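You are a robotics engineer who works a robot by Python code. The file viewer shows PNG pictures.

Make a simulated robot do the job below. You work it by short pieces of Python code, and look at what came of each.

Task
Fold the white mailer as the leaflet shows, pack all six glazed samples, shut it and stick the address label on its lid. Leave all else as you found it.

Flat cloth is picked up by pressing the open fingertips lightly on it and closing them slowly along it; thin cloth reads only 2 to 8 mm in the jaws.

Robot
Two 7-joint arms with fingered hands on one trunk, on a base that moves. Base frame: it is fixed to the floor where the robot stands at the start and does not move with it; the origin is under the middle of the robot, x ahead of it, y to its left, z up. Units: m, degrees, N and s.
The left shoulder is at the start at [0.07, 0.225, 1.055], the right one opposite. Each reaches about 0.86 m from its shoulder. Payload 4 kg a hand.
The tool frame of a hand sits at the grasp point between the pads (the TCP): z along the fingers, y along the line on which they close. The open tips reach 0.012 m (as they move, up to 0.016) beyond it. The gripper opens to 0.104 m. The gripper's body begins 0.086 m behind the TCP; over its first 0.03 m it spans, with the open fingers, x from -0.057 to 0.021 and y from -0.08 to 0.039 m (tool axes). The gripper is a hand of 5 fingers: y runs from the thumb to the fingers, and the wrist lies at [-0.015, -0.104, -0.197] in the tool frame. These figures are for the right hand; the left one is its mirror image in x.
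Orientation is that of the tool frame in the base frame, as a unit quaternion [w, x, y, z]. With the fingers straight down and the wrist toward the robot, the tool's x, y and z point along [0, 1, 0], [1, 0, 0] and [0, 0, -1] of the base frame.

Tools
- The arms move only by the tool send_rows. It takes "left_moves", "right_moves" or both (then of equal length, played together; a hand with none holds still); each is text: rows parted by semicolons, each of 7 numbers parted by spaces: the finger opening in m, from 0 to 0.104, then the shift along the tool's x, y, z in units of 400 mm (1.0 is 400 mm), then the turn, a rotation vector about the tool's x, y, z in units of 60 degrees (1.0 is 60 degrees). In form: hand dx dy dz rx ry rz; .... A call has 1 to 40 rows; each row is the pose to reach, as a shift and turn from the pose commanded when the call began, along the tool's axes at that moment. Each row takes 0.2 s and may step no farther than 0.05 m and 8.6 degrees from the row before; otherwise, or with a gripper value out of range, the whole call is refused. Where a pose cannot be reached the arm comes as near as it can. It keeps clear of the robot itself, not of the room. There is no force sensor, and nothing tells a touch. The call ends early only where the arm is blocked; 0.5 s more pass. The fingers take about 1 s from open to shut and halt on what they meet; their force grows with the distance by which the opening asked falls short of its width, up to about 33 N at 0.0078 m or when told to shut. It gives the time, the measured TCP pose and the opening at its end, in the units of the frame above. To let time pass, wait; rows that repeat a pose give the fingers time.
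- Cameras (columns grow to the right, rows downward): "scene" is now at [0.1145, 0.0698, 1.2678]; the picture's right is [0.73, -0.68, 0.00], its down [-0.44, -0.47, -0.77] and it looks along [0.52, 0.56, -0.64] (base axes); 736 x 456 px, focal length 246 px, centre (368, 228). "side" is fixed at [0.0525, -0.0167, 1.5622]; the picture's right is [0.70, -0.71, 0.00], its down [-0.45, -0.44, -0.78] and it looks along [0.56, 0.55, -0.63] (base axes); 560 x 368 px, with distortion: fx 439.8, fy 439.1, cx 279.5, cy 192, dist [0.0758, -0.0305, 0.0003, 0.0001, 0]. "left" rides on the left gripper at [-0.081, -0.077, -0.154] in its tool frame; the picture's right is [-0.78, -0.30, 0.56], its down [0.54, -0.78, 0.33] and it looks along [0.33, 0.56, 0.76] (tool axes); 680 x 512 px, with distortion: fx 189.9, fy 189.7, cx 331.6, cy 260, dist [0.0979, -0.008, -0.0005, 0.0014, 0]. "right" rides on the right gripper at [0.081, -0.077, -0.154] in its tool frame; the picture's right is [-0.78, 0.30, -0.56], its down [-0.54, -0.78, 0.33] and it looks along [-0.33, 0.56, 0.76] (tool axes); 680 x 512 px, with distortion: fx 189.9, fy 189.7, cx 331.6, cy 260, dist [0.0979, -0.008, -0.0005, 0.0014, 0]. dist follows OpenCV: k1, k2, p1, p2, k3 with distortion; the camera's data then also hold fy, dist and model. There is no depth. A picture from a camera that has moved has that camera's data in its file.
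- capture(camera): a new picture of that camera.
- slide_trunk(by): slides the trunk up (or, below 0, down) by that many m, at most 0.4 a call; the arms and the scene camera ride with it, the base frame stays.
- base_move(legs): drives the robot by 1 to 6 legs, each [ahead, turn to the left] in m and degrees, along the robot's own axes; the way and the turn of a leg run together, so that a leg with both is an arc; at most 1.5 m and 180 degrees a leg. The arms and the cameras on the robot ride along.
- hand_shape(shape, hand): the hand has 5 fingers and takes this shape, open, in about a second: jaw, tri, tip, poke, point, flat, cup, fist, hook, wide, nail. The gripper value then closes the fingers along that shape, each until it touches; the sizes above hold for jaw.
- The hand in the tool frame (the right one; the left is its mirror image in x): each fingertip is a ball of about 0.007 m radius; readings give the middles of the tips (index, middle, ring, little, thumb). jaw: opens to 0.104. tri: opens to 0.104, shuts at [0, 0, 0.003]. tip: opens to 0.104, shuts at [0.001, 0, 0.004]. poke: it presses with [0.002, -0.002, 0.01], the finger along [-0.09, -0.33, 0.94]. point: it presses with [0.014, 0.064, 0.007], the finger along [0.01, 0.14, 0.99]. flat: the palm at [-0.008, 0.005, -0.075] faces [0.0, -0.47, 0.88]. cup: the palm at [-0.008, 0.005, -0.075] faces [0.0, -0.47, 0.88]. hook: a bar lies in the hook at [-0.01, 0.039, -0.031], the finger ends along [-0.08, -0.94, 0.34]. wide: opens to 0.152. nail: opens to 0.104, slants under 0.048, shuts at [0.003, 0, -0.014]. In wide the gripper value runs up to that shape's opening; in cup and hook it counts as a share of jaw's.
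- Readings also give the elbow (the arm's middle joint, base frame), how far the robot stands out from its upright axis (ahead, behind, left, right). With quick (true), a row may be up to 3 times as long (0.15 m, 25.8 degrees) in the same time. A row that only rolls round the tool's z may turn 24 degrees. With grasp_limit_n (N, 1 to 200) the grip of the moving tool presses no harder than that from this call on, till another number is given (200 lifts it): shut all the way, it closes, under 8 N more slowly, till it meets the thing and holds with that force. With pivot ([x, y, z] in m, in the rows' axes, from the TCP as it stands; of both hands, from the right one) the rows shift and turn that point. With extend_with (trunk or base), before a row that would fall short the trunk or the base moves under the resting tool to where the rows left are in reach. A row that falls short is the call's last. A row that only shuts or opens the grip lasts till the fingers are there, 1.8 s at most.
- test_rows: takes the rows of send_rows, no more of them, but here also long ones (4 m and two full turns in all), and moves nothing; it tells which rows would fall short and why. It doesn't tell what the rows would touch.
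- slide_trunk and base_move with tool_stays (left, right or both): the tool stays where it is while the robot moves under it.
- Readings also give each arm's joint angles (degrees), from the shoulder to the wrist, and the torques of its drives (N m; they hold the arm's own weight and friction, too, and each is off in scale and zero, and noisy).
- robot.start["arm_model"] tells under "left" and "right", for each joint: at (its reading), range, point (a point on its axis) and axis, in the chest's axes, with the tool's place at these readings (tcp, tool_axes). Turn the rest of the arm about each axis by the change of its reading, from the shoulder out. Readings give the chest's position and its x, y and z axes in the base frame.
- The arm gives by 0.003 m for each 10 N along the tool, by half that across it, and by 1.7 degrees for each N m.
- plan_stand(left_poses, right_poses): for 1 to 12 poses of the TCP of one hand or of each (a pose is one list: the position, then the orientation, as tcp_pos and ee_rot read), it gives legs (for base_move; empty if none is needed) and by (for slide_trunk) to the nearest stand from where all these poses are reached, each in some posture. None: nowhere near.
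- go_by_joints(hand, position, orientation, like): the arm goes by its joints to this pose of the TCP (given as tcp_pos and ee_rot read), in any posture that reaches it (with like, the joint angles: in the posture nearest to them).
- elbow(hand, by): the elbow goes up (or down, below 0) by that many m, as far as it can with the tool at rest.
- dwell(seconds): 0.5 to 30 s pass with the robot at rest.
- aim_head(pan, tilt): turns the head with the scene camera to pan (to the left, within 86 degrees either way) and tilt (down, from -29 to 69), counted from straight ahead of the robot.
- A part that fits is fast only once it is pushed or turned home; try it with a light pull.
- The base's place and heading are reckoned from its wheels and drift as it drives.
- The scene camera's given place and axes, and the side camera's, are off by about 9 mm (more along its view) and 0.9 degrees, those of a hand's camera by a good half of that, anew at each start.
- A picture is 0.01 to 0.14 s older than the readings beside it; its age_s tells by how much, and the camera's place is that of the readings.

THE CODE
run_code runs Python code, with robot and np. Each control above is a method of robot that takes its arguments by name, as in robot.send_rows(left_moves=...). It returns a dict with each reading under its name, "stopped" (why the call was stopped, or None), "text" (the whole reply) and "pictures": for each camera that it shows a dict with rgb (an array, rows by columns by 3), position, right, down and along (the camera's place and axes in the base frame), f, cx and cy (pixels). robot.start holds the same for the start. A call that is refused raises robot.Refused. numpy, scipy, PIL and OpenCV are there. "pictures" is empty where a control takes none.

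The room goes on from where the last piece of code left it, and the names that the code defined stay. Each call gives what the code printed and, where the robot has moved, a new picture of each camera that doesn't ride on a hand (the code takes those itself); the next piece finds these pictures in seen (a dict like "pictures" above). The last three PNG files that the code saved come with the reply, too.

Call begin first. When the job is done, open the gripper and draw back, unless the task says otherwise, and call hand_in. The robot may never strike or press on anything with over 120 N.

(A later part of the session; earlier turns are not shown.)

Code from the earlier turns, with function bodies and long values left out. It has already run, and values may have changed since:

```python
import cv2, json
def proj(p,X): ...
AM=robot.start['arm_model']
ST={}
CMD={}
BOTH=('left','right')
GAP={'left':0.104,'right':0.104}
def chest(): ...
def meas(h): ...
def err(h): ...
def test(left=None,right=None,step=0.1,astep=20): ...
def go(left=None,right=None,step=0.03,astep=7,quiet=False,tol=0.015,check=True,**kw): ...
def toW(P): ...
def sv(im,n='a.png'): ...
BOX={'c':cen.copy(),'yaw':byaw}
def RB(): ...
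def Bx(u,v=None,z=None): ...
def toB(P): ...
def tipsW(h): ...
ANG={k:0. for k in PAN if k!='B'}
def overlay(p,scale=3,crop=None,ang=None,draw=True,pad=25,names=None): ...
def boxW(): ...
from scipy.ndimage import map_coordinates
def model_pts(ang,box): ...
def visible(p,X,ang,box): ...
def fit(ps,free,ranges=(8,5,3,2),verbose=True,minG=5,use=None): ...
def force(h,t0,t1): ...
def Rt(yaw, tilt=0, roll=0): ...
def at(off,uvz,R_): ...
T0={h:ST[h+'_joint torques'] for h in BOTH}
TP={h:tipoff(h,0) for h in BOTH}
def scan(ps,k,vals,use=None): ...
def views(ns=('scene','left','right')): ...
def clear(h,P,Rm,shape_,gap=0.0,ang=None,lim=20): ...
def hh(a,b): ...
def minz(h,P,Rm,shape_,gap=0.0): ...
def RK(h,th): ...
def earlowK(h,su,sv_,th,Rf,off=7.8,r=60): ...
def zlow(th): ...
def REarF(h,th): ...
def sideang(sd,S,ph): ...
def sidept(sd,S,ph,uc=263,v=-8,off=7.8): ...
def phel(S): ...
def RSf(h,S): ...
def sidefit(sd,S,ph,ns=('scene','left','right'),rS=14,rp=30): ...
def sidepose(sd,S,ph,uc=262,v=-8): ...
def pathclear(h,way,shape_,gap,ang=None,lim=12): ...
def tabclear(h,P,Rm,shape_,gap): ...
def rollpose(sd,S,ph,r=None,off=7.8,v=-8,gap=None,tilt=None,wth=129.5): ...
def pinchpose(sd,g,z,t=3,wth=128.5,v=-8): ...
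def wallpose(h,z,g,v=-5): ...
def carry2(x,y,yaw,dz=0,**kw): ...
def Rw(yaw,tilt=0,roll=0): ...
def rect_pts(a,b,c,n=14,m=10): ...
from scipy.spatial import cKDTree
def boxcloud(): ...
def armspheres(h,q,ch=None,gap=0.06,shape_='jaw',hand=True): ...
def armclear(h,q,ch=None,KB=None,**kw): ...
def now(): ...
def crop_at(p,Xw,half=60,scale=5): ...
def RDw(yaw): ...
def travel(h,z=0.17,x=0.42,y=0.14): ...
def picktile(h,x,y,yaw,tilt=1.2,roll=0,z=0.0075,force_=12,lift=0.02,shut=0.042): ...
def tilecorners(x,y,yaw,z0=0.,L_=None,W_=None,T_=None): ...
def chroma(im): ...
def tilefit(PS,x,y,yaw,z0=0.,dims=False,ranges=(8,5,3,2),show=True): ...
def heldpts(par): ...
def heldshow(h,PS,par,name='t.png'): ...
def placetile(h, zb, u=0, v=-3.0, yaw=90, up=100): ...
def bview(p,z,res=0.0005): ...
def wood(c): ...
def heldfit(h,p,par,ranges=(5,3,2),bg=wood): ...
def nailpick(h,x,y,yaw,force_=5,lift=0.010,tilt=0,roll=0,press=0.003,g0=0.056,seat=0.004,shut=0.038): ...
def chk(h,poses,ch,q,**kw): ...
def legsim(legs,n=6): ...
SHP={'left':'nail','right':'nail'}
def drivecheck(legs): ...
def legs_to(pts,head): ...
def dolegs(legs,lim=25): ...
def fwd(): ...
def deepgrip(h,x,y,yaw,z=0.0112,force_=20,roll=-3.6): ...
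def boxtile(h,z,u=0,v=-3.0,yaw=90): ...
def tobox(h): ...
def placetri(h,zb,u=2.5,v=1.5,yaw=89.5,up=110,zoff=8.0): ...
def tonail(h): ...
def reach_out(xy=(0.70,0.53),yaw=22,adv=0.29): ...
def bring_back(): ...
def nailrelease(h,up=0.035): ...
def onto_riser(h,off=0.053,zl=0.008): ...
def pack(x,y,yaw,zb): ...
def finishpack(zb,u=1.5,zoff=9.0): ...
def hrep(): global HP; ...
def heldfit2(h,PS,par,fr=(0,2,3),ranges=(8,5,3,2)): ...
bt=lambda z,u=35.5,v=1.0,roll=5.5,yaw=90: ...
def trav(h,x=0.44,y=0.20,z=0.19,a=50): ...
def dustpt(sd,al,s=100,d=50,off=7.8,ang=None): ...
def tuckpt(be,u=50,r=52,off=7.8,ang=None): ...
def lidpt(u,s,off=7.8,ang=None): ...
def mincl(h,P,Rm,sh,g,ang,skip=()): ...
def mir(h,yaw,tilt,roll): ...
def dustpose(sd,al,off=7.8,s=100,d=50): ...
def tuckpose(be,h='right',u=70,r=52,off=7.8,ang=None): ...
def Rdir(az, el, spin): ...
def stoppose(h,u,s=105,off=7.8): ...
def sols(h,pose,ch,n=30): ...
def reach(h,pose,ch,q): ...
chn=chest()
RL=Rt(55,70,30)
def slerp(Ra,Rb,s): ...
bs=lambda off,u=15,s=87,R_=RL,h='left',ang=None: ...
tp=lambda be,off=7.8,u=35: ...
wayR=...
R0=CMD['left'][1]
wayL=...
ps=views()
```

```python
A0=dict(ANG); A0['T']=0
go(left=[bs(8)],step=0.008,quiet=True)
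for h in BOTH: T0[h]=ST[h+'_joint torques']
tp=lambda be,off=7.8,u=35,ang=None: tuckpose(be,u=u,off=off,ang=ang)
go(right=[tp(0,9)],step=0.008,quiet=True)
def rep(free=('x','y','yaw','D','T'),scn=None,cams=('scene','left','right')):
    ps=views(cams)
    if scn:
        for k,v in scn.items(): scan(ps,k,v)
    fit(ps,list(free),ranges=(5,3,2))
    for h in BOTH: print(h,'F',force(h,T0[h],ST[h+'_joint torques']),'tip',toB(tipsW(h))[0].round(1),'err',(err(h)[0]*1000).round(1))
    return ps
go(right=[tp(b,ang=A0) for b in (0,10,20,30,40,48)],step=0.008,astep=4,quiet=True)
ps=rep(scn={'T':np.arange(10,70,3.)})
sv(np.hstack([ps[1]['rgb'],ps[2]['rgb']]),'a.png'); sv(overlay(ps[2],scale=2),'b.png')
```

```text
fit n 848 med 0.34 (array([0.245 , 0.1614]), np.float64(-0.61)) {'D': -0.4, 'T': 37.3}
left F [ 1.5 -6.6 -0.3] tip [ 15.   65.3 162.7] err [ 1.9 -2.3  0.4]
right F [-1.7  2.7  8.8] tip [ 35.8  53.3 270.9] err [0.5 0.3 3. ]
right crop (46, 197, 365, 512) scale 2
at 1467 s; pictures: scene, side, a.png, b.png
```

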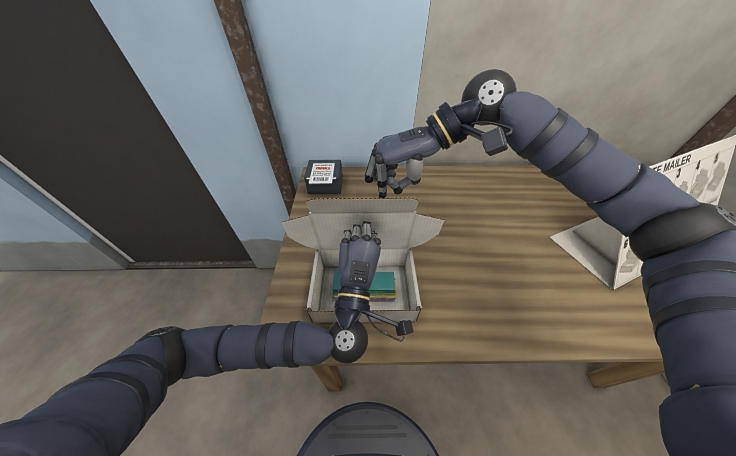

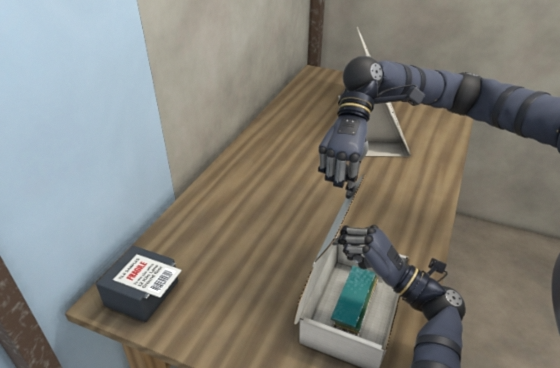

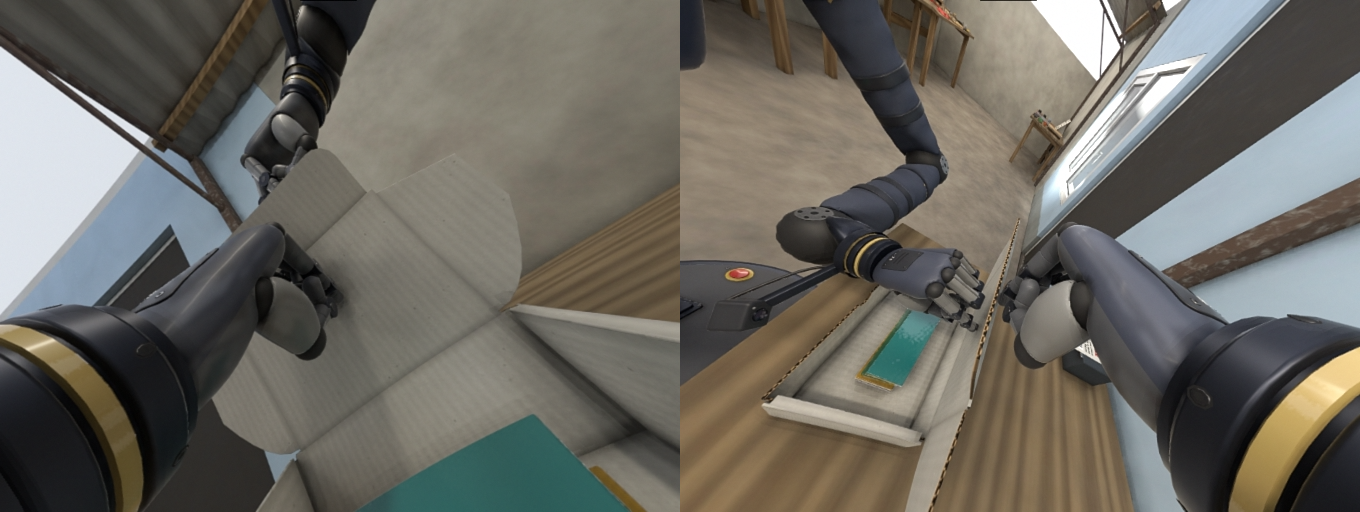

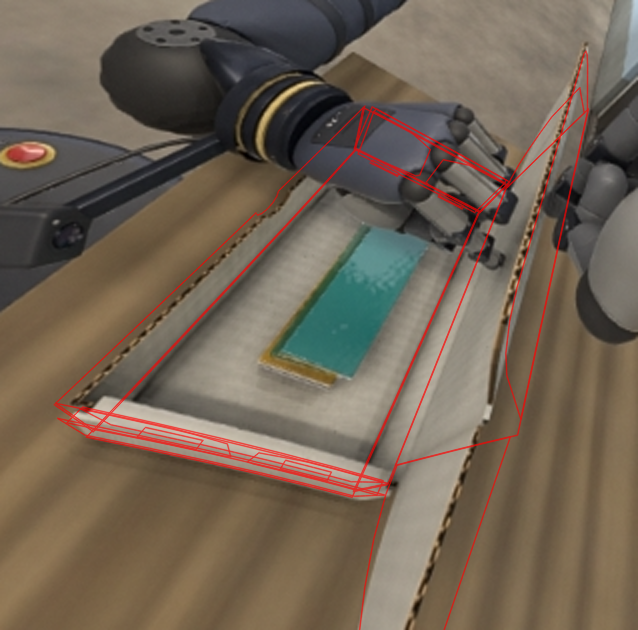

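```python
def multifit(ps,starts,free,ranges=(6,4,3,2)):
    best=None; A=dict(ANG); b0=(BOX['c'].copy(),BOX['yaw'])
    for st in starts:
        ANG.update(A); BOX['c'],BOX['yaw']=b0[0].copy(),b0[1]
        for k,v in st.items():
            if k=='dv': BOX['c']=Bx(0,v,0)
            elif k=='du': BOX['c']=Bx(v,0,0)
            else: ANG[k]=v
        fit(ps,free,ranges=ranges,verbose=False); sc=score(ps)
        print(st,round(sc),boxW(),{k:round(float(ANG[k]),1) for k in free if k in ANG})
        if best is None or sc>best[0]: best=(sc,dict(ANG),BOX['c'].copy(),BOX['yaw'])
    ANG.update(best[1]); BOX['c'],BOX['yaw']=best[2],best[3]
def score(ps):
    s=0; box=[BOX['c'][0],BOX['c'][1],BOX['yaw']]; X,T=model_pts(ANG,box)
    for p in ps:
        g=cv2.GaussianBlur(p['rgb'][...,2].astype(np.float32),(0,0),0.8); gx,gy=cv2.Sobel(g,cv2.CV_32F,1,0)/8,cv2.Sobel(g,cv2.CV_32F,0,1)/8
        vis=visible(p,X,ANG,box); uv=proj(p,X[vis]); d=proj(p,X[vis]+T[vis]*0.001)-uv; d/=np.linalg.norm(d,axis=1)[:,None]+1e-9
        a=map_coordinates(gx,uv.T[::-1],order=1); b=map_coordinates(gy,uv.T[::-1],order=1)
        s+=np.minimum(np.abs(-d[:,1]*a+d[:,0]*b),15).sum()-np.minimum(np.abs(d[:,0]*a+d[:,1]*b),15).sum()
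    return s
multifit(ps,[{'D':d,'T':t,'dv':dv} for d,t,dv in ((0,37,0),(5,28,2),(8,22,4),(4,32,0),(10,15,6))],['x','y','yaw','D','T','K'])
sv(overlay(ps[2],scale=2),'b.png'); sv(overlay(ps[0],scale=3),'a.png'); sv(overlay(ps[1],scale=2),'c.png')
```

```text
{'D': 0, 'T': 37, 'dv': 0} 10190 (array([0.245 , 0.1676]), np.float64(-0.47)) {'D': 7.0, 'T': 17.2, 'K': 89.7}
{'D': 5, 'T': 28, 'dv': 2} 10204 (array([0.245 , 0.1678]), np.float64(-0.48)) {'D': 7.0, 'T': 16.8, 'K': 89.8}
{'D': 8, 'T': 22, 'dv': 4} 10227 (array([0.245 , 0.1678]), np.float64(-0.48)) {'D': 7.0, 'T': 16.6, 'K': 89.8}
{'D': 4, 'T': 32, 'dv': 0} 10224 (array([0.245 , 0.1676]), np.float64(-0.47)) {'D': 7.1, 'T': 16.8, 'K': 89.7}
{'D': 10, 'T': 15, 'dv': 6} 10233 (array([0.2451, 0.1678]), np.float64(-0.49)) {'D': 7.1, 'T': 16.5, 'K': 89.8}
right crop (55, 191, 362, 512) scale 2
scene crop (255, 172, 469, 347) scale 3
left crop (0, 79, 680, 512) scale 2
at 1467 s; pictures: b.png, a.png, c.png
```

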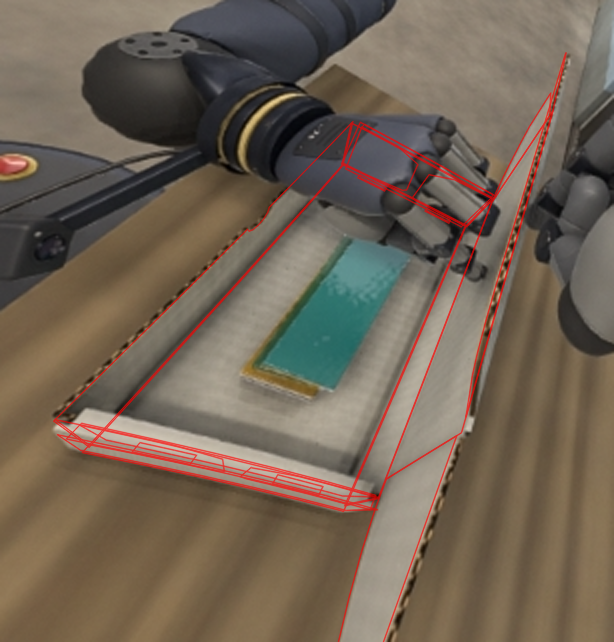

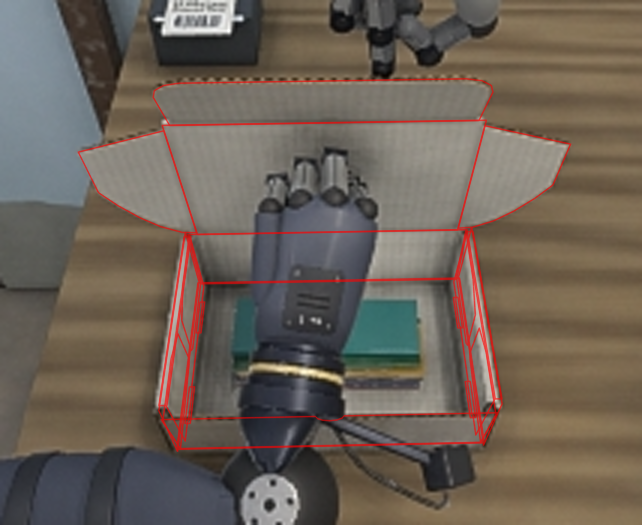

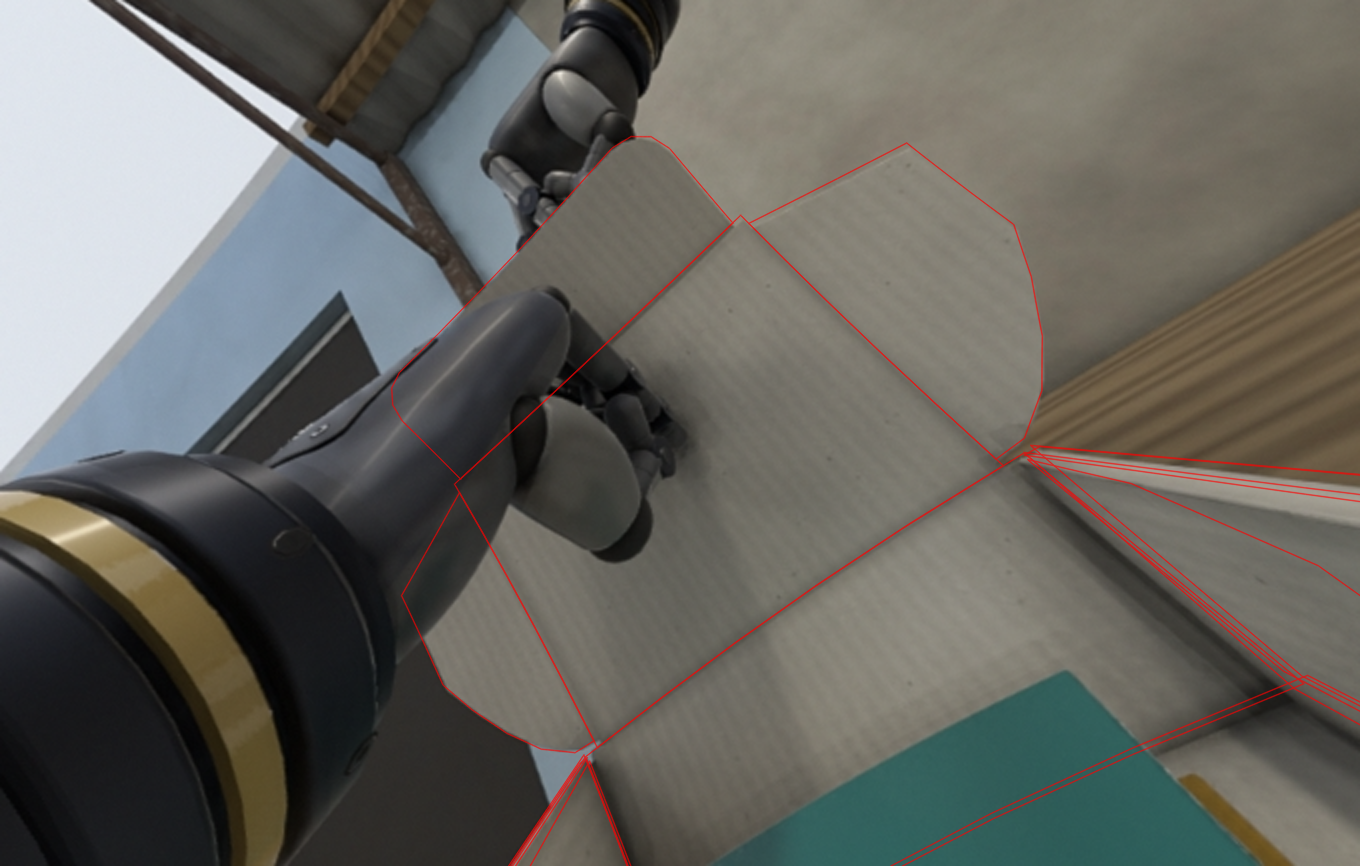

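```python
def tuckrel(h='right',cmd=True):
    P,Rr=CMD[h] if cmd else meas(h); x=toB(P+Rr@TP[h]); c=lidpt(x[0],149,0); d=x-c
    a=np.degrees(np.arctan2(-d[1],d[2]))-(ANG['D']+ANG['K']-90); r=np.hypot(d[1],d[2])
    return round(x[0],1),round(r,1),round(a+np.degrees(np.arcsin(7.8/r)),1)
print(tuckrel(),tuckrel(cmd=False))
def tuckarc(b0,b1,r,u=35,n=4):
    A=dict(ANG); tilt=A['D']+A['K']-90
    return [at(TP['right'],tuckpt(b,u,r,7.8,A),mir('right',180,15,float(np.interp(b+tilt,[0,48,100],[22,5,-10])))) for b in np.linspace(b0,b1,n+1)[1:]]
r0=np.sqrt(tuckrel()[1]**2-7.8**2)
way=[(p[0],CMD['right'][1]) for p in []]
A=dict(ANG)
way=[at(TP['right'],tuckpt(b,35,r0+0.5,7.8,A),CMD['right'][1]) for b in (24,30,36,42)]
go(right=way,step=0.005,astep=4,quiet=True)
ps=views(); multifit(ps,[{'T':t,'D':d,'dv':dv} for t,d,dv in ((40,7,0),(32,10,3),(22,14,8))],['x','y','yaw','D','T','K'])
for h in BOTH: print(h,'F',force(h,T0[h],ST[h+'_joint torques']),'tip',toB(tipsW(h))[0].round(1),'err',(err(h)[0]*1000).round(1))
print(tuckrel(),tuckrel(cmd=False))
sv(overlay(ps[2],scale=2),'b.png')
```

```text
(np.float64(33.6), np.float64(45.2), np.float64(17.6)) (np.float64(34.1), np.float64(48.0), np.float64(16.0))
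{'T': 40, 'D': 7, 'dv': 0} 8585 (array([0.2448, 0.181 ]), np.float64(-2.56)) {'D': 18.0, 'T': 20.4, 'K': 87.3}
{'T': 32, 'D': 10, 'dv': 3} 8690 (array([0.2448, 0.1812]), np.float64(-2.57)) {'D': 18.0, 'T': 20.2, 'K': 87.4}
{'T': 22, 'D': 14, 'dv': 8} 8658 (array([0.2449, 0.1821]), np.float64(-2.57)) {'D': 17.6, 'T': 20.0, 'K': 87.9}
left F [ 1.3 -6.5 -4.8] tip [ 13.8  49.8 160.3] err [ 1.7 -0.1 -2.1]
right F [0.9 2.3 9.9] tip [ 35.3  19.  261.7] err [-1.   1.1  2.4]
(np.float64(34.7), np.float64(45.8), np.float64(24.1)) (np.float64(34.1), np.float64(47.3), np.float64(20.9))
right crop (95, 194, 365, 512) scale 2
at 1468 s; pictures: scene, side, b.png
```

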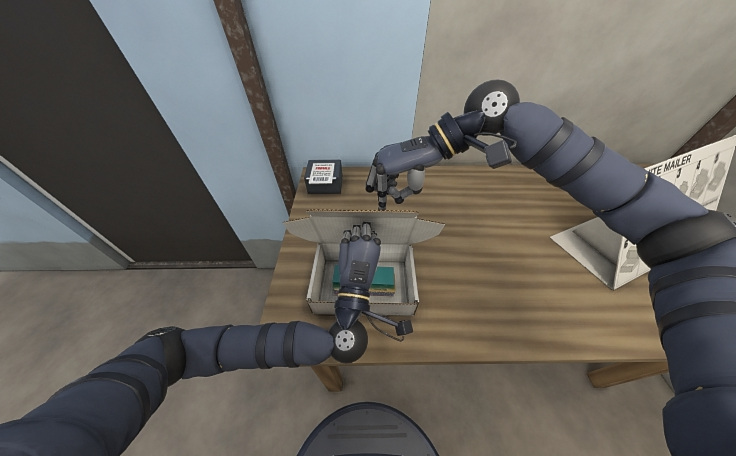

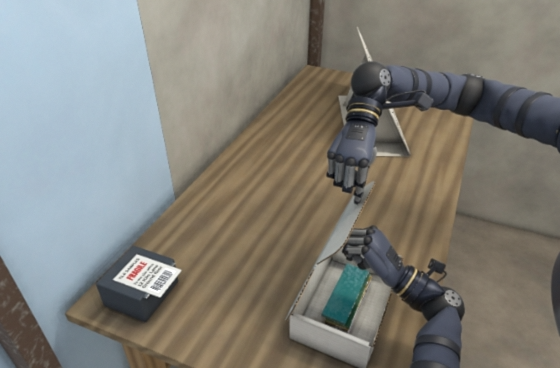

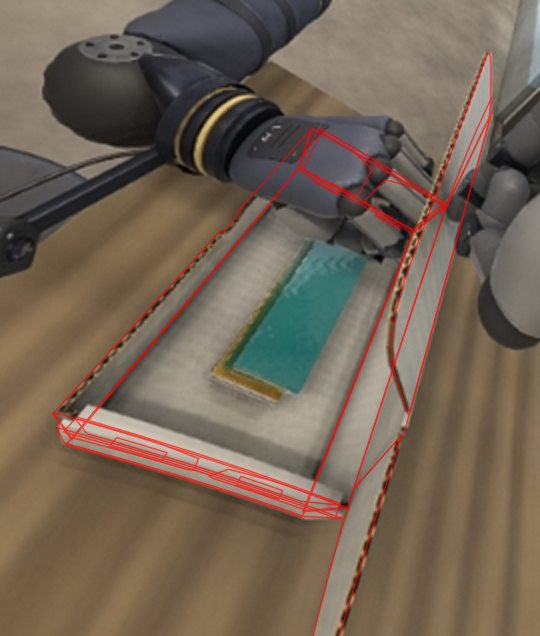

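```python
A=dict(ANG)
way=[at(TP['right'],tuckpt(b,35,r,7.8,{**A,'D':d}),CMD['right'][1]) for b,r,d in ((15,48,16),(8,52,12),(0,54,5),(-15,56,0))]
go(right=way,step=0.006,astep=4,quiet=True)
ps=views(); multifit(ps,[{'T':t,'D':d} for t,d in ((5,5),(8,10),(3,14))],['x','y','yaw','D','T','K'])
sv(overlay(ps[2],scale=2),'b.png')
KB=cKDTree(boxcloud()); chn=chest(); qL=np.array(ST['left_joint angles'])
print(AM['left']['range'])
for az,el,sp in ((60,-15,-40),(60,-10,-60),(60,0,-60),(60,0,-90),(50,0,-75),(70,0,-75),(60,-15,40),(60,0,60),(60,0,90)):
    Rr=Rdir(az,el,sp); o=[]
    for s in (110,125):
        pose=at(TP['left'],lidpt(15,s),Rr); o.append([mincl('left',*pose,'poke',0,{'T':t},skip=('index-D',)) for t in (55,90)])
    q=reach('left',pose,chn,qL); print(az,el,sp,o,None if q is None else (q.round(0),armclear('left',q,chn,KB=KB,shape_='poke',gap=0)['table']))
print(np.round(RB().T@RL,2))
```

```text
{'T': 5, 'D': 5} 10613 (array([0.2436, 0.1836]), np.float64(-2.56)) {'D': 2.6, 'T': 5.6, 'K': 87.8}
{'T': 8, 'D': 10} 7343 (array([0.2432, 0.1853]), np.float64(-4.47)) {'D': 0.8, 'T': 15.6, 'K': 92.4}
{'T': 3, 'D': 14} 6626 (array([0.2436, 0.1842]), np.float64(-2.91)) {'D': 0.8, 'T': 21.7, 'K': 93.5}
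right crop (0, 184, 354, 512) scale 2
[[-66.0, 170.0], [-23.0, 147.0], [-147.0, 147.0], [2.0, 144.0], [-164.0, 164.0], [-115.0, 115.0], [-172.0, 172.0]]
60 -15 -40 [[(13, 'rest-T'), (-13, 'body-T')], [(1, 'rest-T'), (-12, 'body-T')]] (array([ 35.,  26., -74., 119., -60., -70., 123.]), 81)
60 -10 -60 [[(17, 'rest-D'), (-13, 'body-T')], [(13, 'body-T'), (-12, 'body-T')]] (array([ 29.,  20., -69., 118., -59., -77., 134.]), 53)
60 0 -60 [[(16, 'body-F'), (2, 'body-T')], [(16, 'index-T'), (-10, 'body-T')]] (array([ 30.,  20., -73., 112., -71., -77., 149.]), 50)
60 0 -90 [[(19, 'rest-D'), (13, 'body-T')], [(15, 'index-T'), (-2, 'body-T')]] (array([ 23.,  12., -63., 117., -56., -80., 155.]), 34)
50 0 -75 [[(9, 'rest-D'), (7, 'body-T')], [(9, 'rest-D'), (-8, 'body-T')]] (array([ 28.,  23., -68., 118., -58., -68., 156.]), 62)
70 0 -75 [[(27, 'rest-D'), (9, 'body-T')], [(15, 'index-T'), (-2, 'body-T')]] (array([ 26.,   9., -69., 109., -69., -88., 149.]), 23)
60 -15 40 [[(-6, 'rest-T'), (-9, 'rest-T')], [(-9, 'rest-T'), (-8, 'index-T')]] (array([ 62.,  46., -92., 117., -81., -30., 103.]), 107)
60 0 60 [[(-1, 'body-IL'), (-10, 'rest-T')], [(2, 'rest-T'), (-9, 'rest-T')]] (array([  69.,   45., -102.,  111., -104.,  -37.,  104.]), 65)
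60 0 90 [[(2, 'body-PL'), (-10, 'rest-T')], [(6, 'rest-T'), (-7, 'rest-T')]] (array([  78.,   48., -105.,  116.,  -96.,  -18.,   78.]), 93)
[[-0.98  0.18  0.01]
 [ 0.06  0.29  0.96]
 [ 0.17  0.94 -0.3 ]]
at 1472 s; pictures: scene, side, b.png
```

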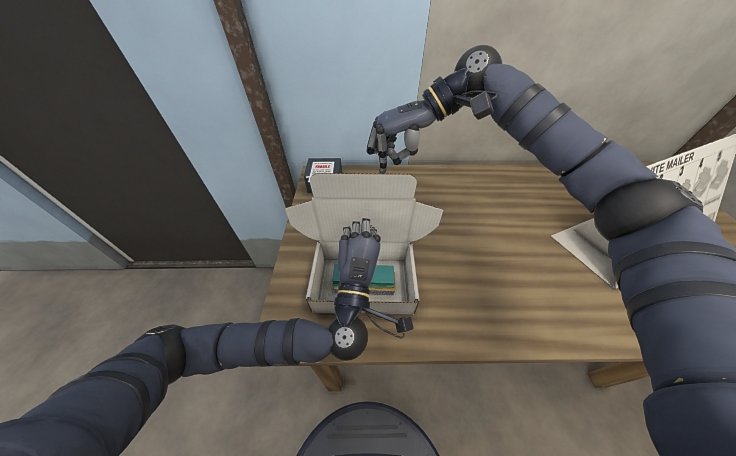

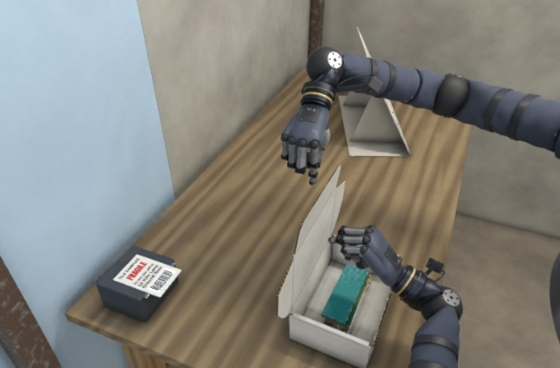

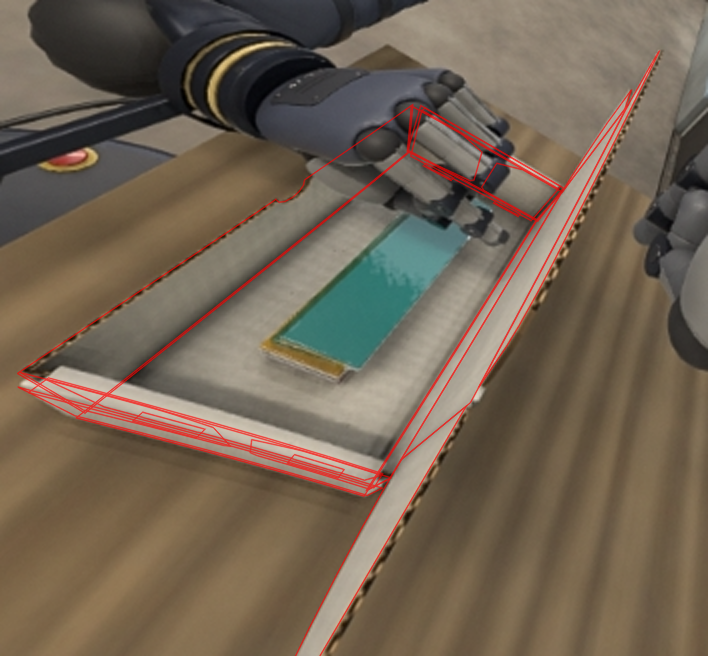

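```python
RL2=Rdir(60,0,-78)
bs2=lambda off,s=124,u=15,ang=None: at(TP['left'],lidpt(u,s,off,ang),RL2)
tq=lambda b,off=7.8,r=58,u=25,ang=None: at(TP['right'],tuckpt(b,u,r,off,ang),mir('right',180,15,float(np.interp(b,[0,90],[20,-10]))))
wayL=[at(TP['left'],lidpt(15,100,45),CMD['left'][1]),bs2(45),bs2(25)]
print(pathclear('left',wayL,'poke',0,lim=30))
Q=chk('left',[tuple(CMD['left'])]+wayL+[bs2(8)],chn,np.array(ST['left_joint angles']),shape_='poke',gap=0)
for b in (5,30,60,88): print(b,hh((*bs2(8),'poke',0),(*tq(b),'poke',0)),mincl('left',*bs2(8),'poke',0,{'T':b},skip=('index-D',)),mincl('left',*bs2(8,105),'poke',0,{'T':b},skip=('index-D',)))
test(left=wayL+[bs2(8)]); test(right=[tq(5,20),tq(30),tq(60),tq(88)])
```

```text
{'index-D': 16, 'index-T': 26}
 reached 17 of 17
   [ 38.  24. -86. 116. -70. -79.  80.] {'stand': (306, 'index'), 'box': (22, 'index'), 'wall': (480, 'index'), 'table': 74} elbow [-0.1  -0.01  0.12]
   [ 37.  24. -86. 119. -70. -80.  76.] {'stand': (324, 'index'), 'box': (37, 'index'), 'wall': (495, 'index'), 'table': 75} elbow [-0.1  -0.01  0.12]
   [ 23.  16. -71. 120. -66. -83. 151.] {'stand': (332, 'index'), 'box': (37, 'index'), 'wall': (495, 'index'), 'table': 46} elbow [-0.06 -0.06  0.07]
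   [ 25.  16. -69. 117. -64. -81. 152.] {'stand': (315, 'index'), 'box': (17, 'index'), 'wall': (475, 'index'), 'table': 37} elbow [-0.05 -0.05  0.08]
   [ 27.  16. -68. 115. -62. -79. 153.] {'stand': (300, 'rest'), 'box': (0, 'index'), 'wall': (458, 'index'), 'table': 41} elbow [-0.05 -0.05  0.08]
5 (67, 'index', 'index') (16, 'index-T') (18, 'rest-D')
30 (63, 'index', 'index') (16, 'index-T') (18, 'rest-D')
60 (41, 'thumb', 'index') (16, 'index-T') (18, 'rest-D')
88 (15, 'thumb', 'index') (-4, 'body-T') (15, 'body-T')
every row is in reach
left fingertips at the last pose, as now bent (base frame): [[0.547, 0.318, 0.983], [0.538, 0.269, 0.971], [0.538, 0.261, 0.954], [0.536, 0.254, 0.942], [0.542, 0.275, 0.985]]
every row is in reach
right fingertips at the last pose, as now bent (base frame): [[0.576, 0.274, 1.017], [0.589, 0.283, 1.065], [0.589, 0.298, 1.074], [0.589, 0.311, 1.083], [0.592, 0.269, 1.057]]
at 1472 s; pictures: scene, side
```

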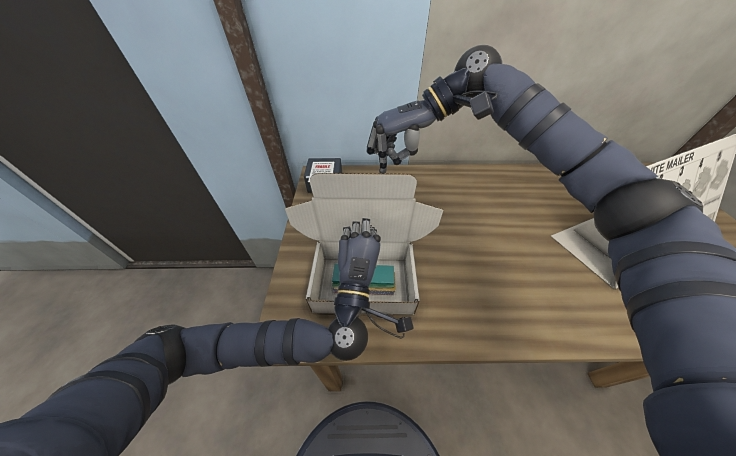

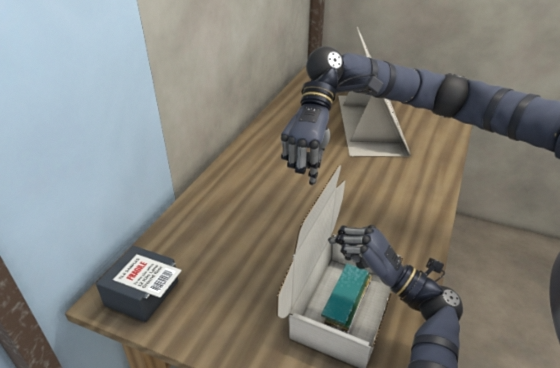

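```python
def now():
    KB=cKDTree(boxcloud())
    for h in BOTH: print(h,armclear(h,ST[h+'_joint angles'],KB=KB,shape_=SHP[h] if SHP[h] in('poke','nail') else 'jaw',gap=GAP[h]),'elbow',toW(ST[h+'_elbow']).round(2))
go(left=[wayL[0],at(TP['left'],lidpt(15,115,45),slerp(CMD['left'][1],RL2,0.6))],step=0.015,astep=6); now()
if armclear('left',ST['left_joint angles'])['table']>40:
    go(left=wayL[1:],step=0.015,astep=6); now()
ps=views(); sv(np.hstack([ps[1]['rgb'],ps[2]['rgb']]),'a.png')
```

```text
left err mm [-0.3  0.6 -0.5] deg [0.  0.3 0.1] gap 0.0 q [28.2, 19.6, -76.7, 118.4, -70.4, -82.9, 122.5]
left {'stand': (329, 'index'), 'box': (36, 'index'), 'wall': (494, 'index'), 'table': 48} elbow [-0.08 -0.04  0.09]
right {'stand': (238, 'fore'), 'box': (27, 'index'), 'wall': (350, 'body'), 'table': 290} elbow [0.62 0.09 0.34]
left err mm [ 0.6  0.1 -0.1] deg [ 0.1  0.1 -0.3] gap 0.0 q [24.9, 16.0, -69.3, 116.7, -64.0, -80.3, 152.8]
left {'stand': (314, 'index'), 'box': (16, 'index'), 'wall': (474, 'index'), 'table': 40} elbow [-0.06 -0.05  0.08]
right {'stand': (239, 'upper'), 'box': (27, 'index'), 'wall': (350, 'body'), 'table': 290} elbow [0.62 0.09 0.34]
at 1477 s; pictures: scene, side, a.png
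```

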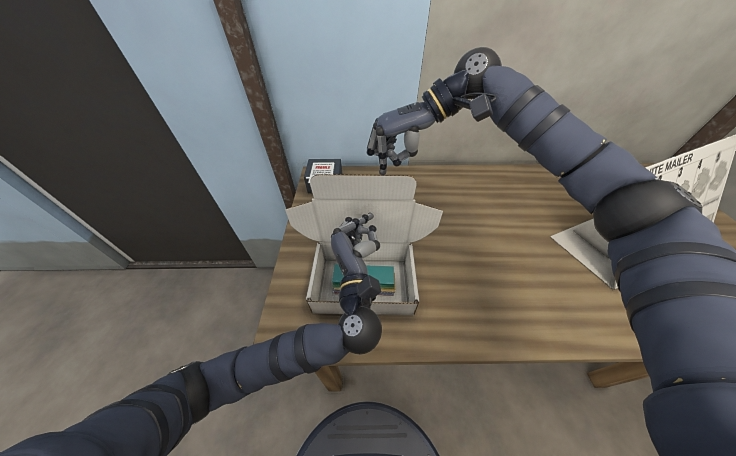

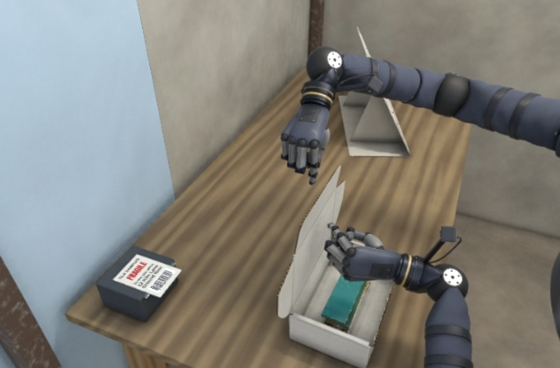

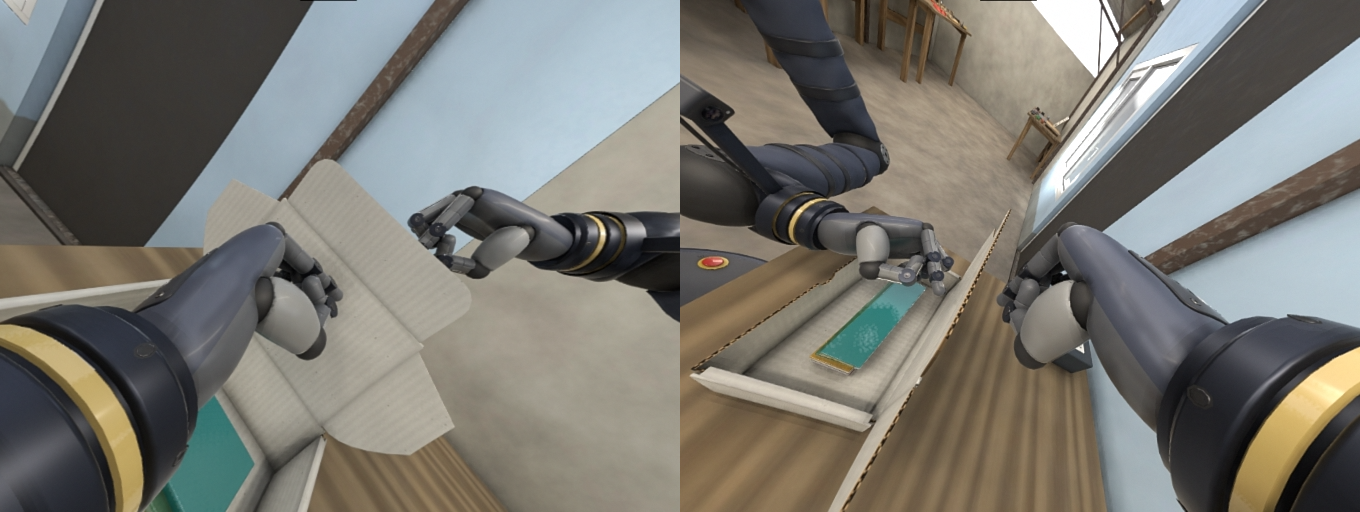

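```python
fit(ps,['x','y','yaw','D','T','K'],ranges=(4,3,2))
A={**ANG,'D':11.}
go(left=[bs2(7.8,126,ang=A)],step=0.008,quiet=True)
go(right=[tq(ANG['T'],16,59)],step=0.01,quiet=True)
for h in BOTH: T0[h]=ST[h+'_joint torques']
way=[tq(ANG['T'],7.8,59),tq(ANG['T']+2,7.8,59,ang=A)]+[tq(b,7.8,r,ang=A) for b,r in ((16,58.5),(24,58),(32,57.5),(42,57))]
go(right=way,step=0.006,astep=4,quiet=True)
def rep(starts):
    global ps
    ps=views(); multifit(ps,starts,['x','y','yaw','D','T','K'])
    for h in BOTH: print(h,'F',force(h,T0[h],ST[h+'_joint torques']),'tip',toB(tipsW(h))[0].round(1),'err',(err(h)[0]*1000).round(1))
    print(tuckrel(),tuckrel(cmd=False))
    sv(overlay(ps[2],scale=2),'b.png')
rep([{'T':t,'D':d,'dv':dv} for t,d,dv in ((38,12,0),(30,15,4),(22,19,8))])
```

```text
fit n 1449 med 0.26 (array([0.2435, 0.1839]), np.float64(-2.63)) {'D': 1.8, 'T': 6.5, 'K': 88.2}
{'T': 38, 'D': 12, 'dv': 0} 10061 (array([0.2452, 0.1841]), np.float64(-2.28)) {'D': 9.7, 'T': 38.5, 'K': 89.9}
{'T': 30, 'D': 15, 'dv': 4} 10103 (array([0.2453, 0.1842]), np.float64(-2.3)) {'D': 9.7, 'T': 38.4, 'K': 90.0}
{'T': 22, 'D': 19, 'dv': 8} 10143 (array([0.2453, 0.1843]), np.float64(-2.3)) {'D': 9.9, 'T': 37.9, 'K': 89.9}
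left F [-0.9 -6.9 -2. ] tip [ 17.1  46.1 199.8] err [ 1.3 -1.  -1. ]
right F [2.1 1.1 9.1] tip [ 23.1  12.9 267.5] err [ 0.7 -1.   2. ]
(np.float64(23.4), np.float64(55.7), np.float64(39.4)) (np.float64(23.7), np.float64(58.0), np.float64(38.7))
right crop (90, 204, 368, 512) scale 2
at 1482 s; pictures: scene, side, b.png
```

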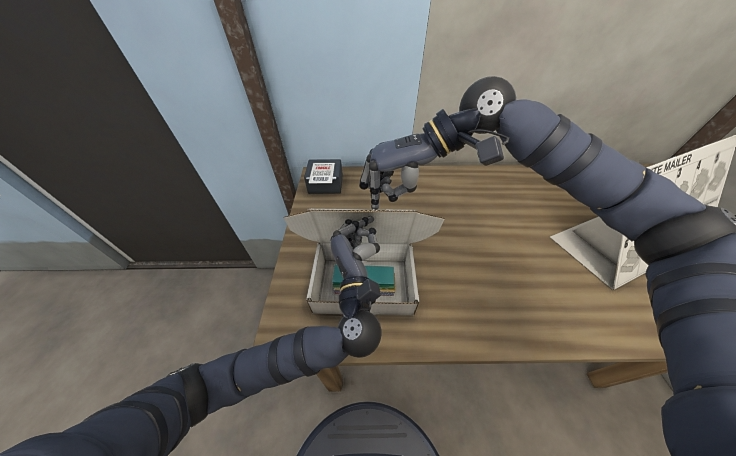

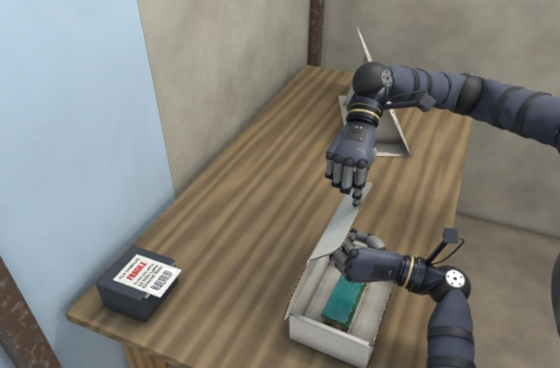

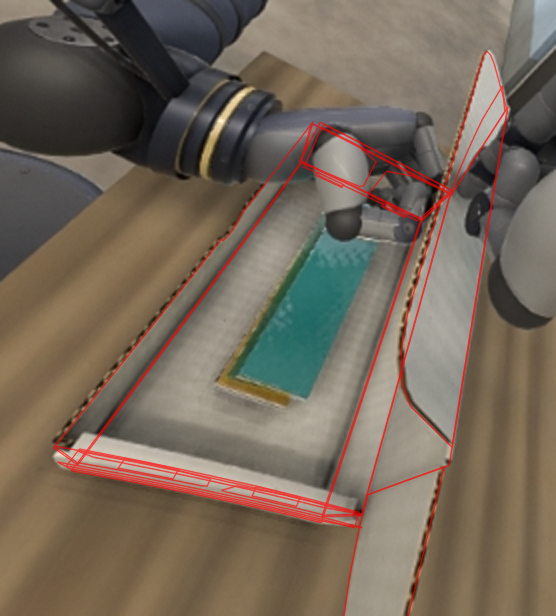

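```python
A=dict(ANG)
for t in (55,60,65,70): print(t,mincl('left',*CMD['left'],'poke',0,{'T':t},skip=('index-D',)))
go(right=[tq(b,7.8,r,u=24,ang=A) for b,r in ((46,55),(54,54.5),(61,54))],step=0.006,astep=4,quiet=True)
rep([{'T':t,'D':d,'dv':dv} for t,d,dv in ((58,10,0),(50,13,3))])
for s,sp,el in ((126,-78,0),(110,-78,0),(100,-78,0),(90,-78,0),(105,-78,6)):
    pose=at(TP['left'],lidpt(15,s),Rdir(60,el,sp)); q=reach('left',pose,chest(),np.array(ST['left_joint angles']))
    print(s,sp,el,[mincl('left',*pose,'poke',0,{'T':t},skip=('index-D',)) for t in (70,80,90)],armclear('left',q,shape_='poke',gap=0)['table'])
```

```text
55 (14, 'index-T')
60 (14, 'body-T')
65 (9, 'body-T')
70 (4, 'body-T')
{'T': 58, 'D': 10, 'dv': 0} 10029 (array([0.2448, 0.1839]), np.float64(-2.31)) {'D': 9.2, 'T': 61.0, 'K': 89.6}
{'T': 50, 'D': 13, 'dv': 3} 9729 (array([0.2447, 0.1845]), np.float64(-2.28)) {'D': 8.8, 'T': 60.9, 'K': 90.0}
left F [ 1.1 -5.4 -1.3] tip [ 16.7  50.4 199.4] err [ 1.9 -0.1 -0.3]
right F [-1.1 -0.7 10.7] tip [ 26.2   2.4 251.8] err [ 0.3 -0.8  3.8]
(np.float64(24.5), np.float64(56.6), np.float64(63.2)) (np.float64(24.5), np.float64(59.1), np.float64(59.8))
right crop (79, 203, 377, 512) scale 2
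126 -78 0 [(6, 'body-T'), (-5, 'body-T'), (-11, 'body-T')] 39
110 -78 0 [(18, 'rest-D'), (10, 'body-T'), (-1, 'body-T')] 46
100 -78 0 [(18, 'rest-D'), (18, 'rest-D'), (9, 'body-T')] 43
90 -78 0 [(17, 'body-F'), (17, 'body-F'), (17, 'body-F')] 40
105 -78 6 [(17, 'body-F'), (17, 'body-F'), (13, 'body-T')] 39
at 1484 s; pictures: scene, side, b.png
```

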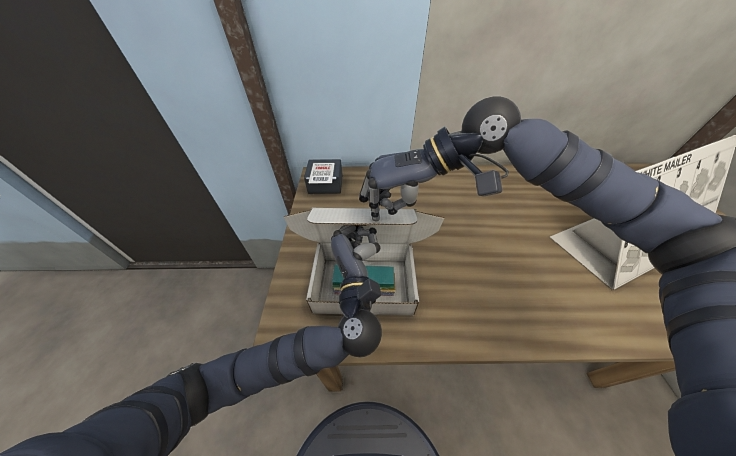

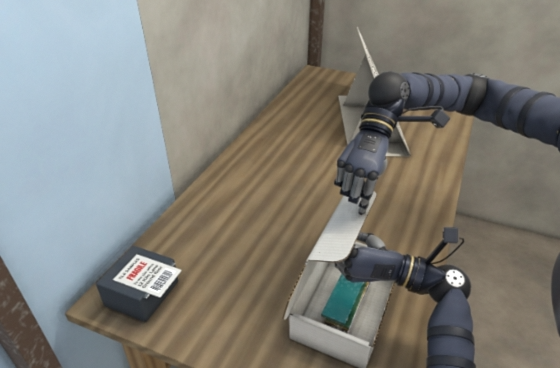

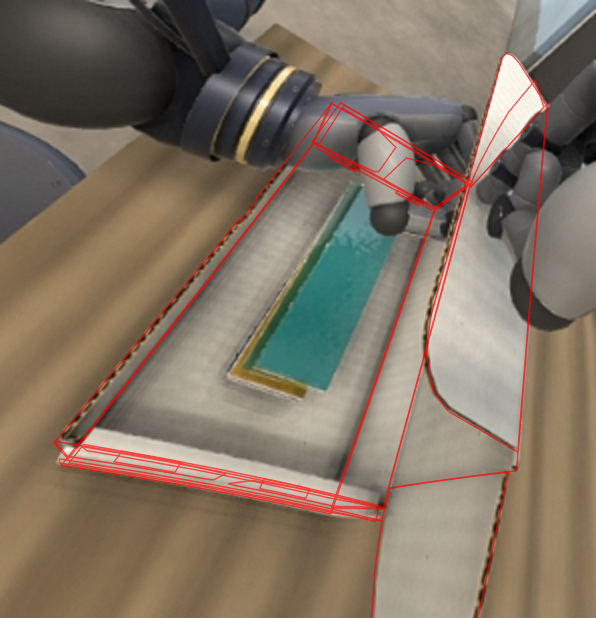

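```python
A=dict(ANG)
go(left=[bs2(11,126,ang=A),bs2(11,95,ang=A),bs2(7.3,95,ang=A)],step=0.008,quiet=True)
rep([{}])
A=dict(ANG)
way=[tq(b,7.8,r,u=24,ang=A) for b,r in ((68,55),(76,54.5),(84,54),(92,54))]
print(hh((*CMD['left'],'poke',0),(*way[-1],'poke',0)),mincl('left',*CMD['left'],'poke',0,{'T':92},skip=('index-D',)))
if abs(A['D']-9)<5:
    go(right=way,step=0.006,astep=4,quiet=True)
    rep([{'T':t,'D':d} for t,d in ((90,9),(82,13))])
```

```text
{} 10017 (array([0.2453, 0.1846]), np.float64(-2.47)) {'D': 10.5, 'T': 59.3, 'K': 89.2}
left F [-0.6 -4.4 -1.6] tip [ 14.1  52.9 168.5] err [-0.3 -2.5 -0.9]
right F [ 2.6 -2.2  9.8] tip [ 27.9   0.6 250.5] err [ 1.1 -0.6  2.1]
(np.float64(23.9), np.float64(55.7), np.float64(61.5)) (np.float64(24.8), np.float64(57.5), np.float64(59.8))
right crop (81, 204, 377, 512) scale 2
(32, 'thumb', 'index') (11, 'body-T')
{'T': 90, 'D': 9} 10633 (array([0.2451, 0.1847]), np.float64(-2.25)) {'D': 9.1, 'T': 90.1, 'K': 89.6}
{'T': 82, 'D': 13} 10642 (array([0.2451, 0.1848]), np.float64(-2.25)) {'D': 9.1, 'T': 90.0, 'K': 89.7}
left F [ 1.3 -1.2 -0.4] tip [ 14.2  54.9 168.4] err [ 1.4 -0.2 -0.8]
right F [ 2.8 -1.6 13.3] tip [ 25.3  -3.4 221.7] err [ 0.9 -0.6  1.9]
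(np.float64(24.2), np.float64(56.7), np.float64(92.9)) (np.float64(24.8), np.float64(57.5), np.float64(90.8))
right crop (47, 203, 389, 512) scale 2
at 1488 s; pictures: scene, side, b.png
```

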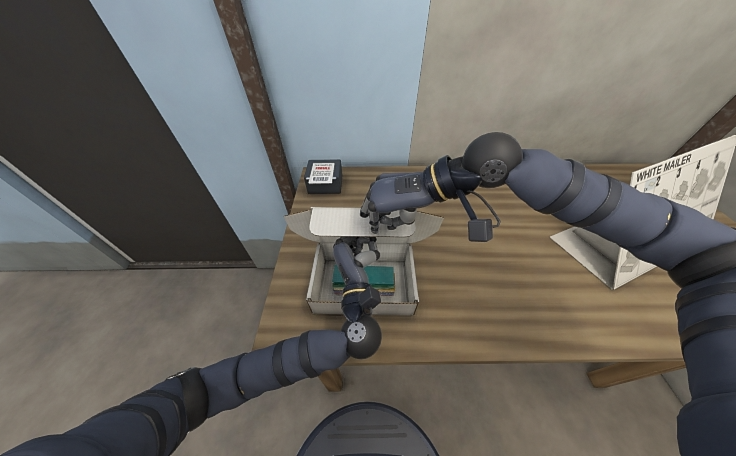

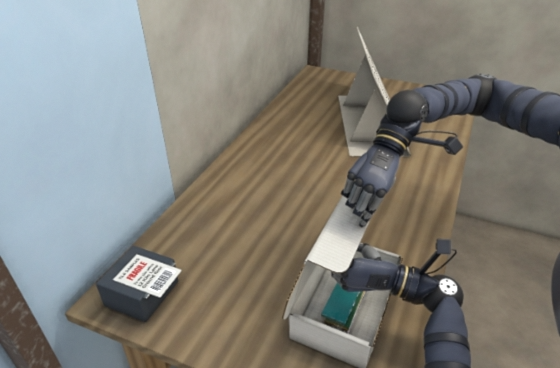

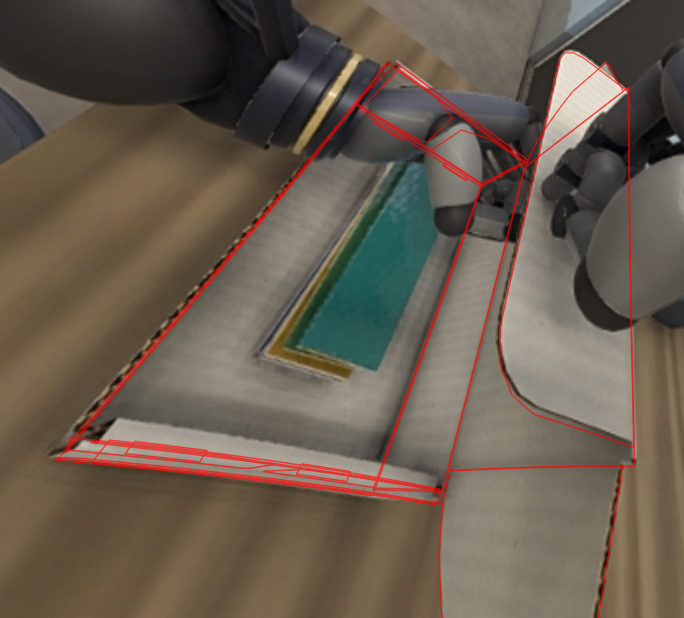

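```python
A=dict(ANG)
go(right=[tq(b,7.8,r,u=24,ang={**A,'D':d}) for b,r,d in ((80,56,8),(68,57,6),(56,58,4),(44,58,3))],step=0.008,astep=5,quiet=True)
P,Rr=CMD['right']; go(right=[(P+np.array([0,0,0.04]),Rr)],quiet=True)
ps=views(); multifit(ps,[{'T':t,'D':d} for t,d in ((58,2),(65,5),(52,0))],['x','y','yaw','D','T','K'])
sv(overlay(ps[2],scale=2),'b.png')
KB=cKDTree(boxcloud()); chn=chest(); qL=np.array(ST['left_joint angles']); qR=np.array(ST['right_joint angles'])
dp=lambda sd,al,off=7.8,s=66,d=52: dustpose(sd,al,off,s,d)
for yaw,tilt,roll in ((90,10,0),(60,10,0),(60,25,0),(40,20,0),(40,20,-15),(40,20,15),(20,20,0),(20,20,15),(20,20,-15)):
    pose=at(TP['left'],(117,-45,84),Rt(yaw,tilt,roll))
    c=clear('left',*pose,'poke',0,{'DR':102,'D':10},lim=30); c={k:v for k,v in c.items() if k not in('index-SR','index-PR','index-IR','index-FR')}
    q=reach('left',pose,chn,qL)
    print(yaw,tilt,roll,c,[hh((*pose,'poke',0),(*dp('R',a),'poke',0)) for a in (60,102)],None if q is None else q.round(0))
for a in (0,30,60,102): print(a,clear('right',*dp('R',a),'poke',0,{'DR':a},lim=30))
```

```text
{'T': 58, 'D': 2} 11089 (array([0.2438, 0.1857]), np.float64(-2.68)) {'D': -0.4, 'T': 55.9, 'K': 89.9}
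{'T': 65, 'D': 5} 8064 (array([0.2438, 0.1858]), np.float64(-2.63)) {'D': 8.1, 'T': 64.3, 'K': 87.6}
{'T': 52, 'D': 0} 11708 (array([0.2437, 0.1856]), np.float64(-2.56)) {'D': -3.7, 'T': 57.0, 'K': 92.0}
right crop (71, 225, 359, 512) scale 2
90 10 0 {'body-DR': 8, 'index-DR': 30, 'rest-DR': 10, 'thumb-SR': 29, 'thumb-PR': 29, 'thumb-IR': 30} [(48, 'body', 'index'), (25, 'body', 'index')] [  41.   -3.  -75.  112.   -7. -113.   71.]
60 10 0 {'body-DR': -5, 'rest-DR': -1} [(41, 'rest', 'index'), (20, 'body', 'index')] [ 60.  12. -86. 120.  19. -85.  69.]
60 25 0 {'body-DR': 18, 'rest-DR': 11, 'thumb-F': 21, 'thumb-FR': 26, 'thumb-SR': 25, 'thumb-PR': 24, 'thumb-IR': 24} [(54, 'rest', 'index'), (33, 'rest', 'index')] [ 52.  16. -90. 124.  -5. -81.  72.]
40 20 0 {'body-DR': 0, 'rest-DR': -3, 'thumb-F': 25} [(45, 'rest', 'index'), (20, 'rest', 'index')] [  75.   22. -103.  123.   14.  -54.   74.]
40 20 -15 {'body-DR': -5, 'body-T': 30, 'index-DR': 21, 'rest-DR': -9, 'rest-PR': 30, 'rest-IR': 30, 'thumb-F': 28} [(41, 'rest', 'index'), (13, 'rest', 'index')] [  86.   25. -114.  118.   11.  -30.   93.]
40 20 15 {'body-DR': 14, 'rest-DR': 7, 'thumb-F': 21, 'thumb-FR': 28, 'thumb-SR': 28, 'thumb-PR': 25, 'thumb-IR': 25} [(51, 'rest', 'index'), (29, 'rest', 'index')] [ 64.  16. -96. 124.   5. -76.  60.]
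20 20 0 {'body-DR': -5, 'body-T': 19, 'rest-DR': -8, 'thumb-F': 29} [(37, 'rest', 'index'), (8, 'rest', 'index')] [  97.   19. -123.  116.    4.  -22.   91.]
20 20 15 {'body-DR': 5, 'rest-DR': 5, 'thumb-F': 22} [(49, 'rest', 'index'), (23, 'rest', 'index')] [  85.   20. -113.  122.    9.  -46.   68.]
20 20 -15 {'body-D': 24, 'body-DR': -12, 'body-T': -18, 'index-DR': 19, 'rest-D': 28, 'rest-DR': -9, 'rest-PR': 28, 'rest-IR': 28} [(29, 'rest', 'index'), (-4, 'rest', 'index')] [  95.   21. -123.  107.  -20.   -1.  123.]
0 {'body-DR': 23, 'index-DR': -2, 'rest-DR': 17, 'thumb-DR': 13}
30 {'body-DR': 26, 'index-DR': -1, 'rest-DR': 12, 'thumb-DR': 18}
60 {'body-DR': 29, 'index-DR': -1, 'rest-DR': 6, 'thumb-DR': 24}
102 {'index-DR': -1, 'rest-D': 18, 'rest-DR': 1, 'rest-T': 26}
at 1491 s; pictures: scene, side, b.png
```

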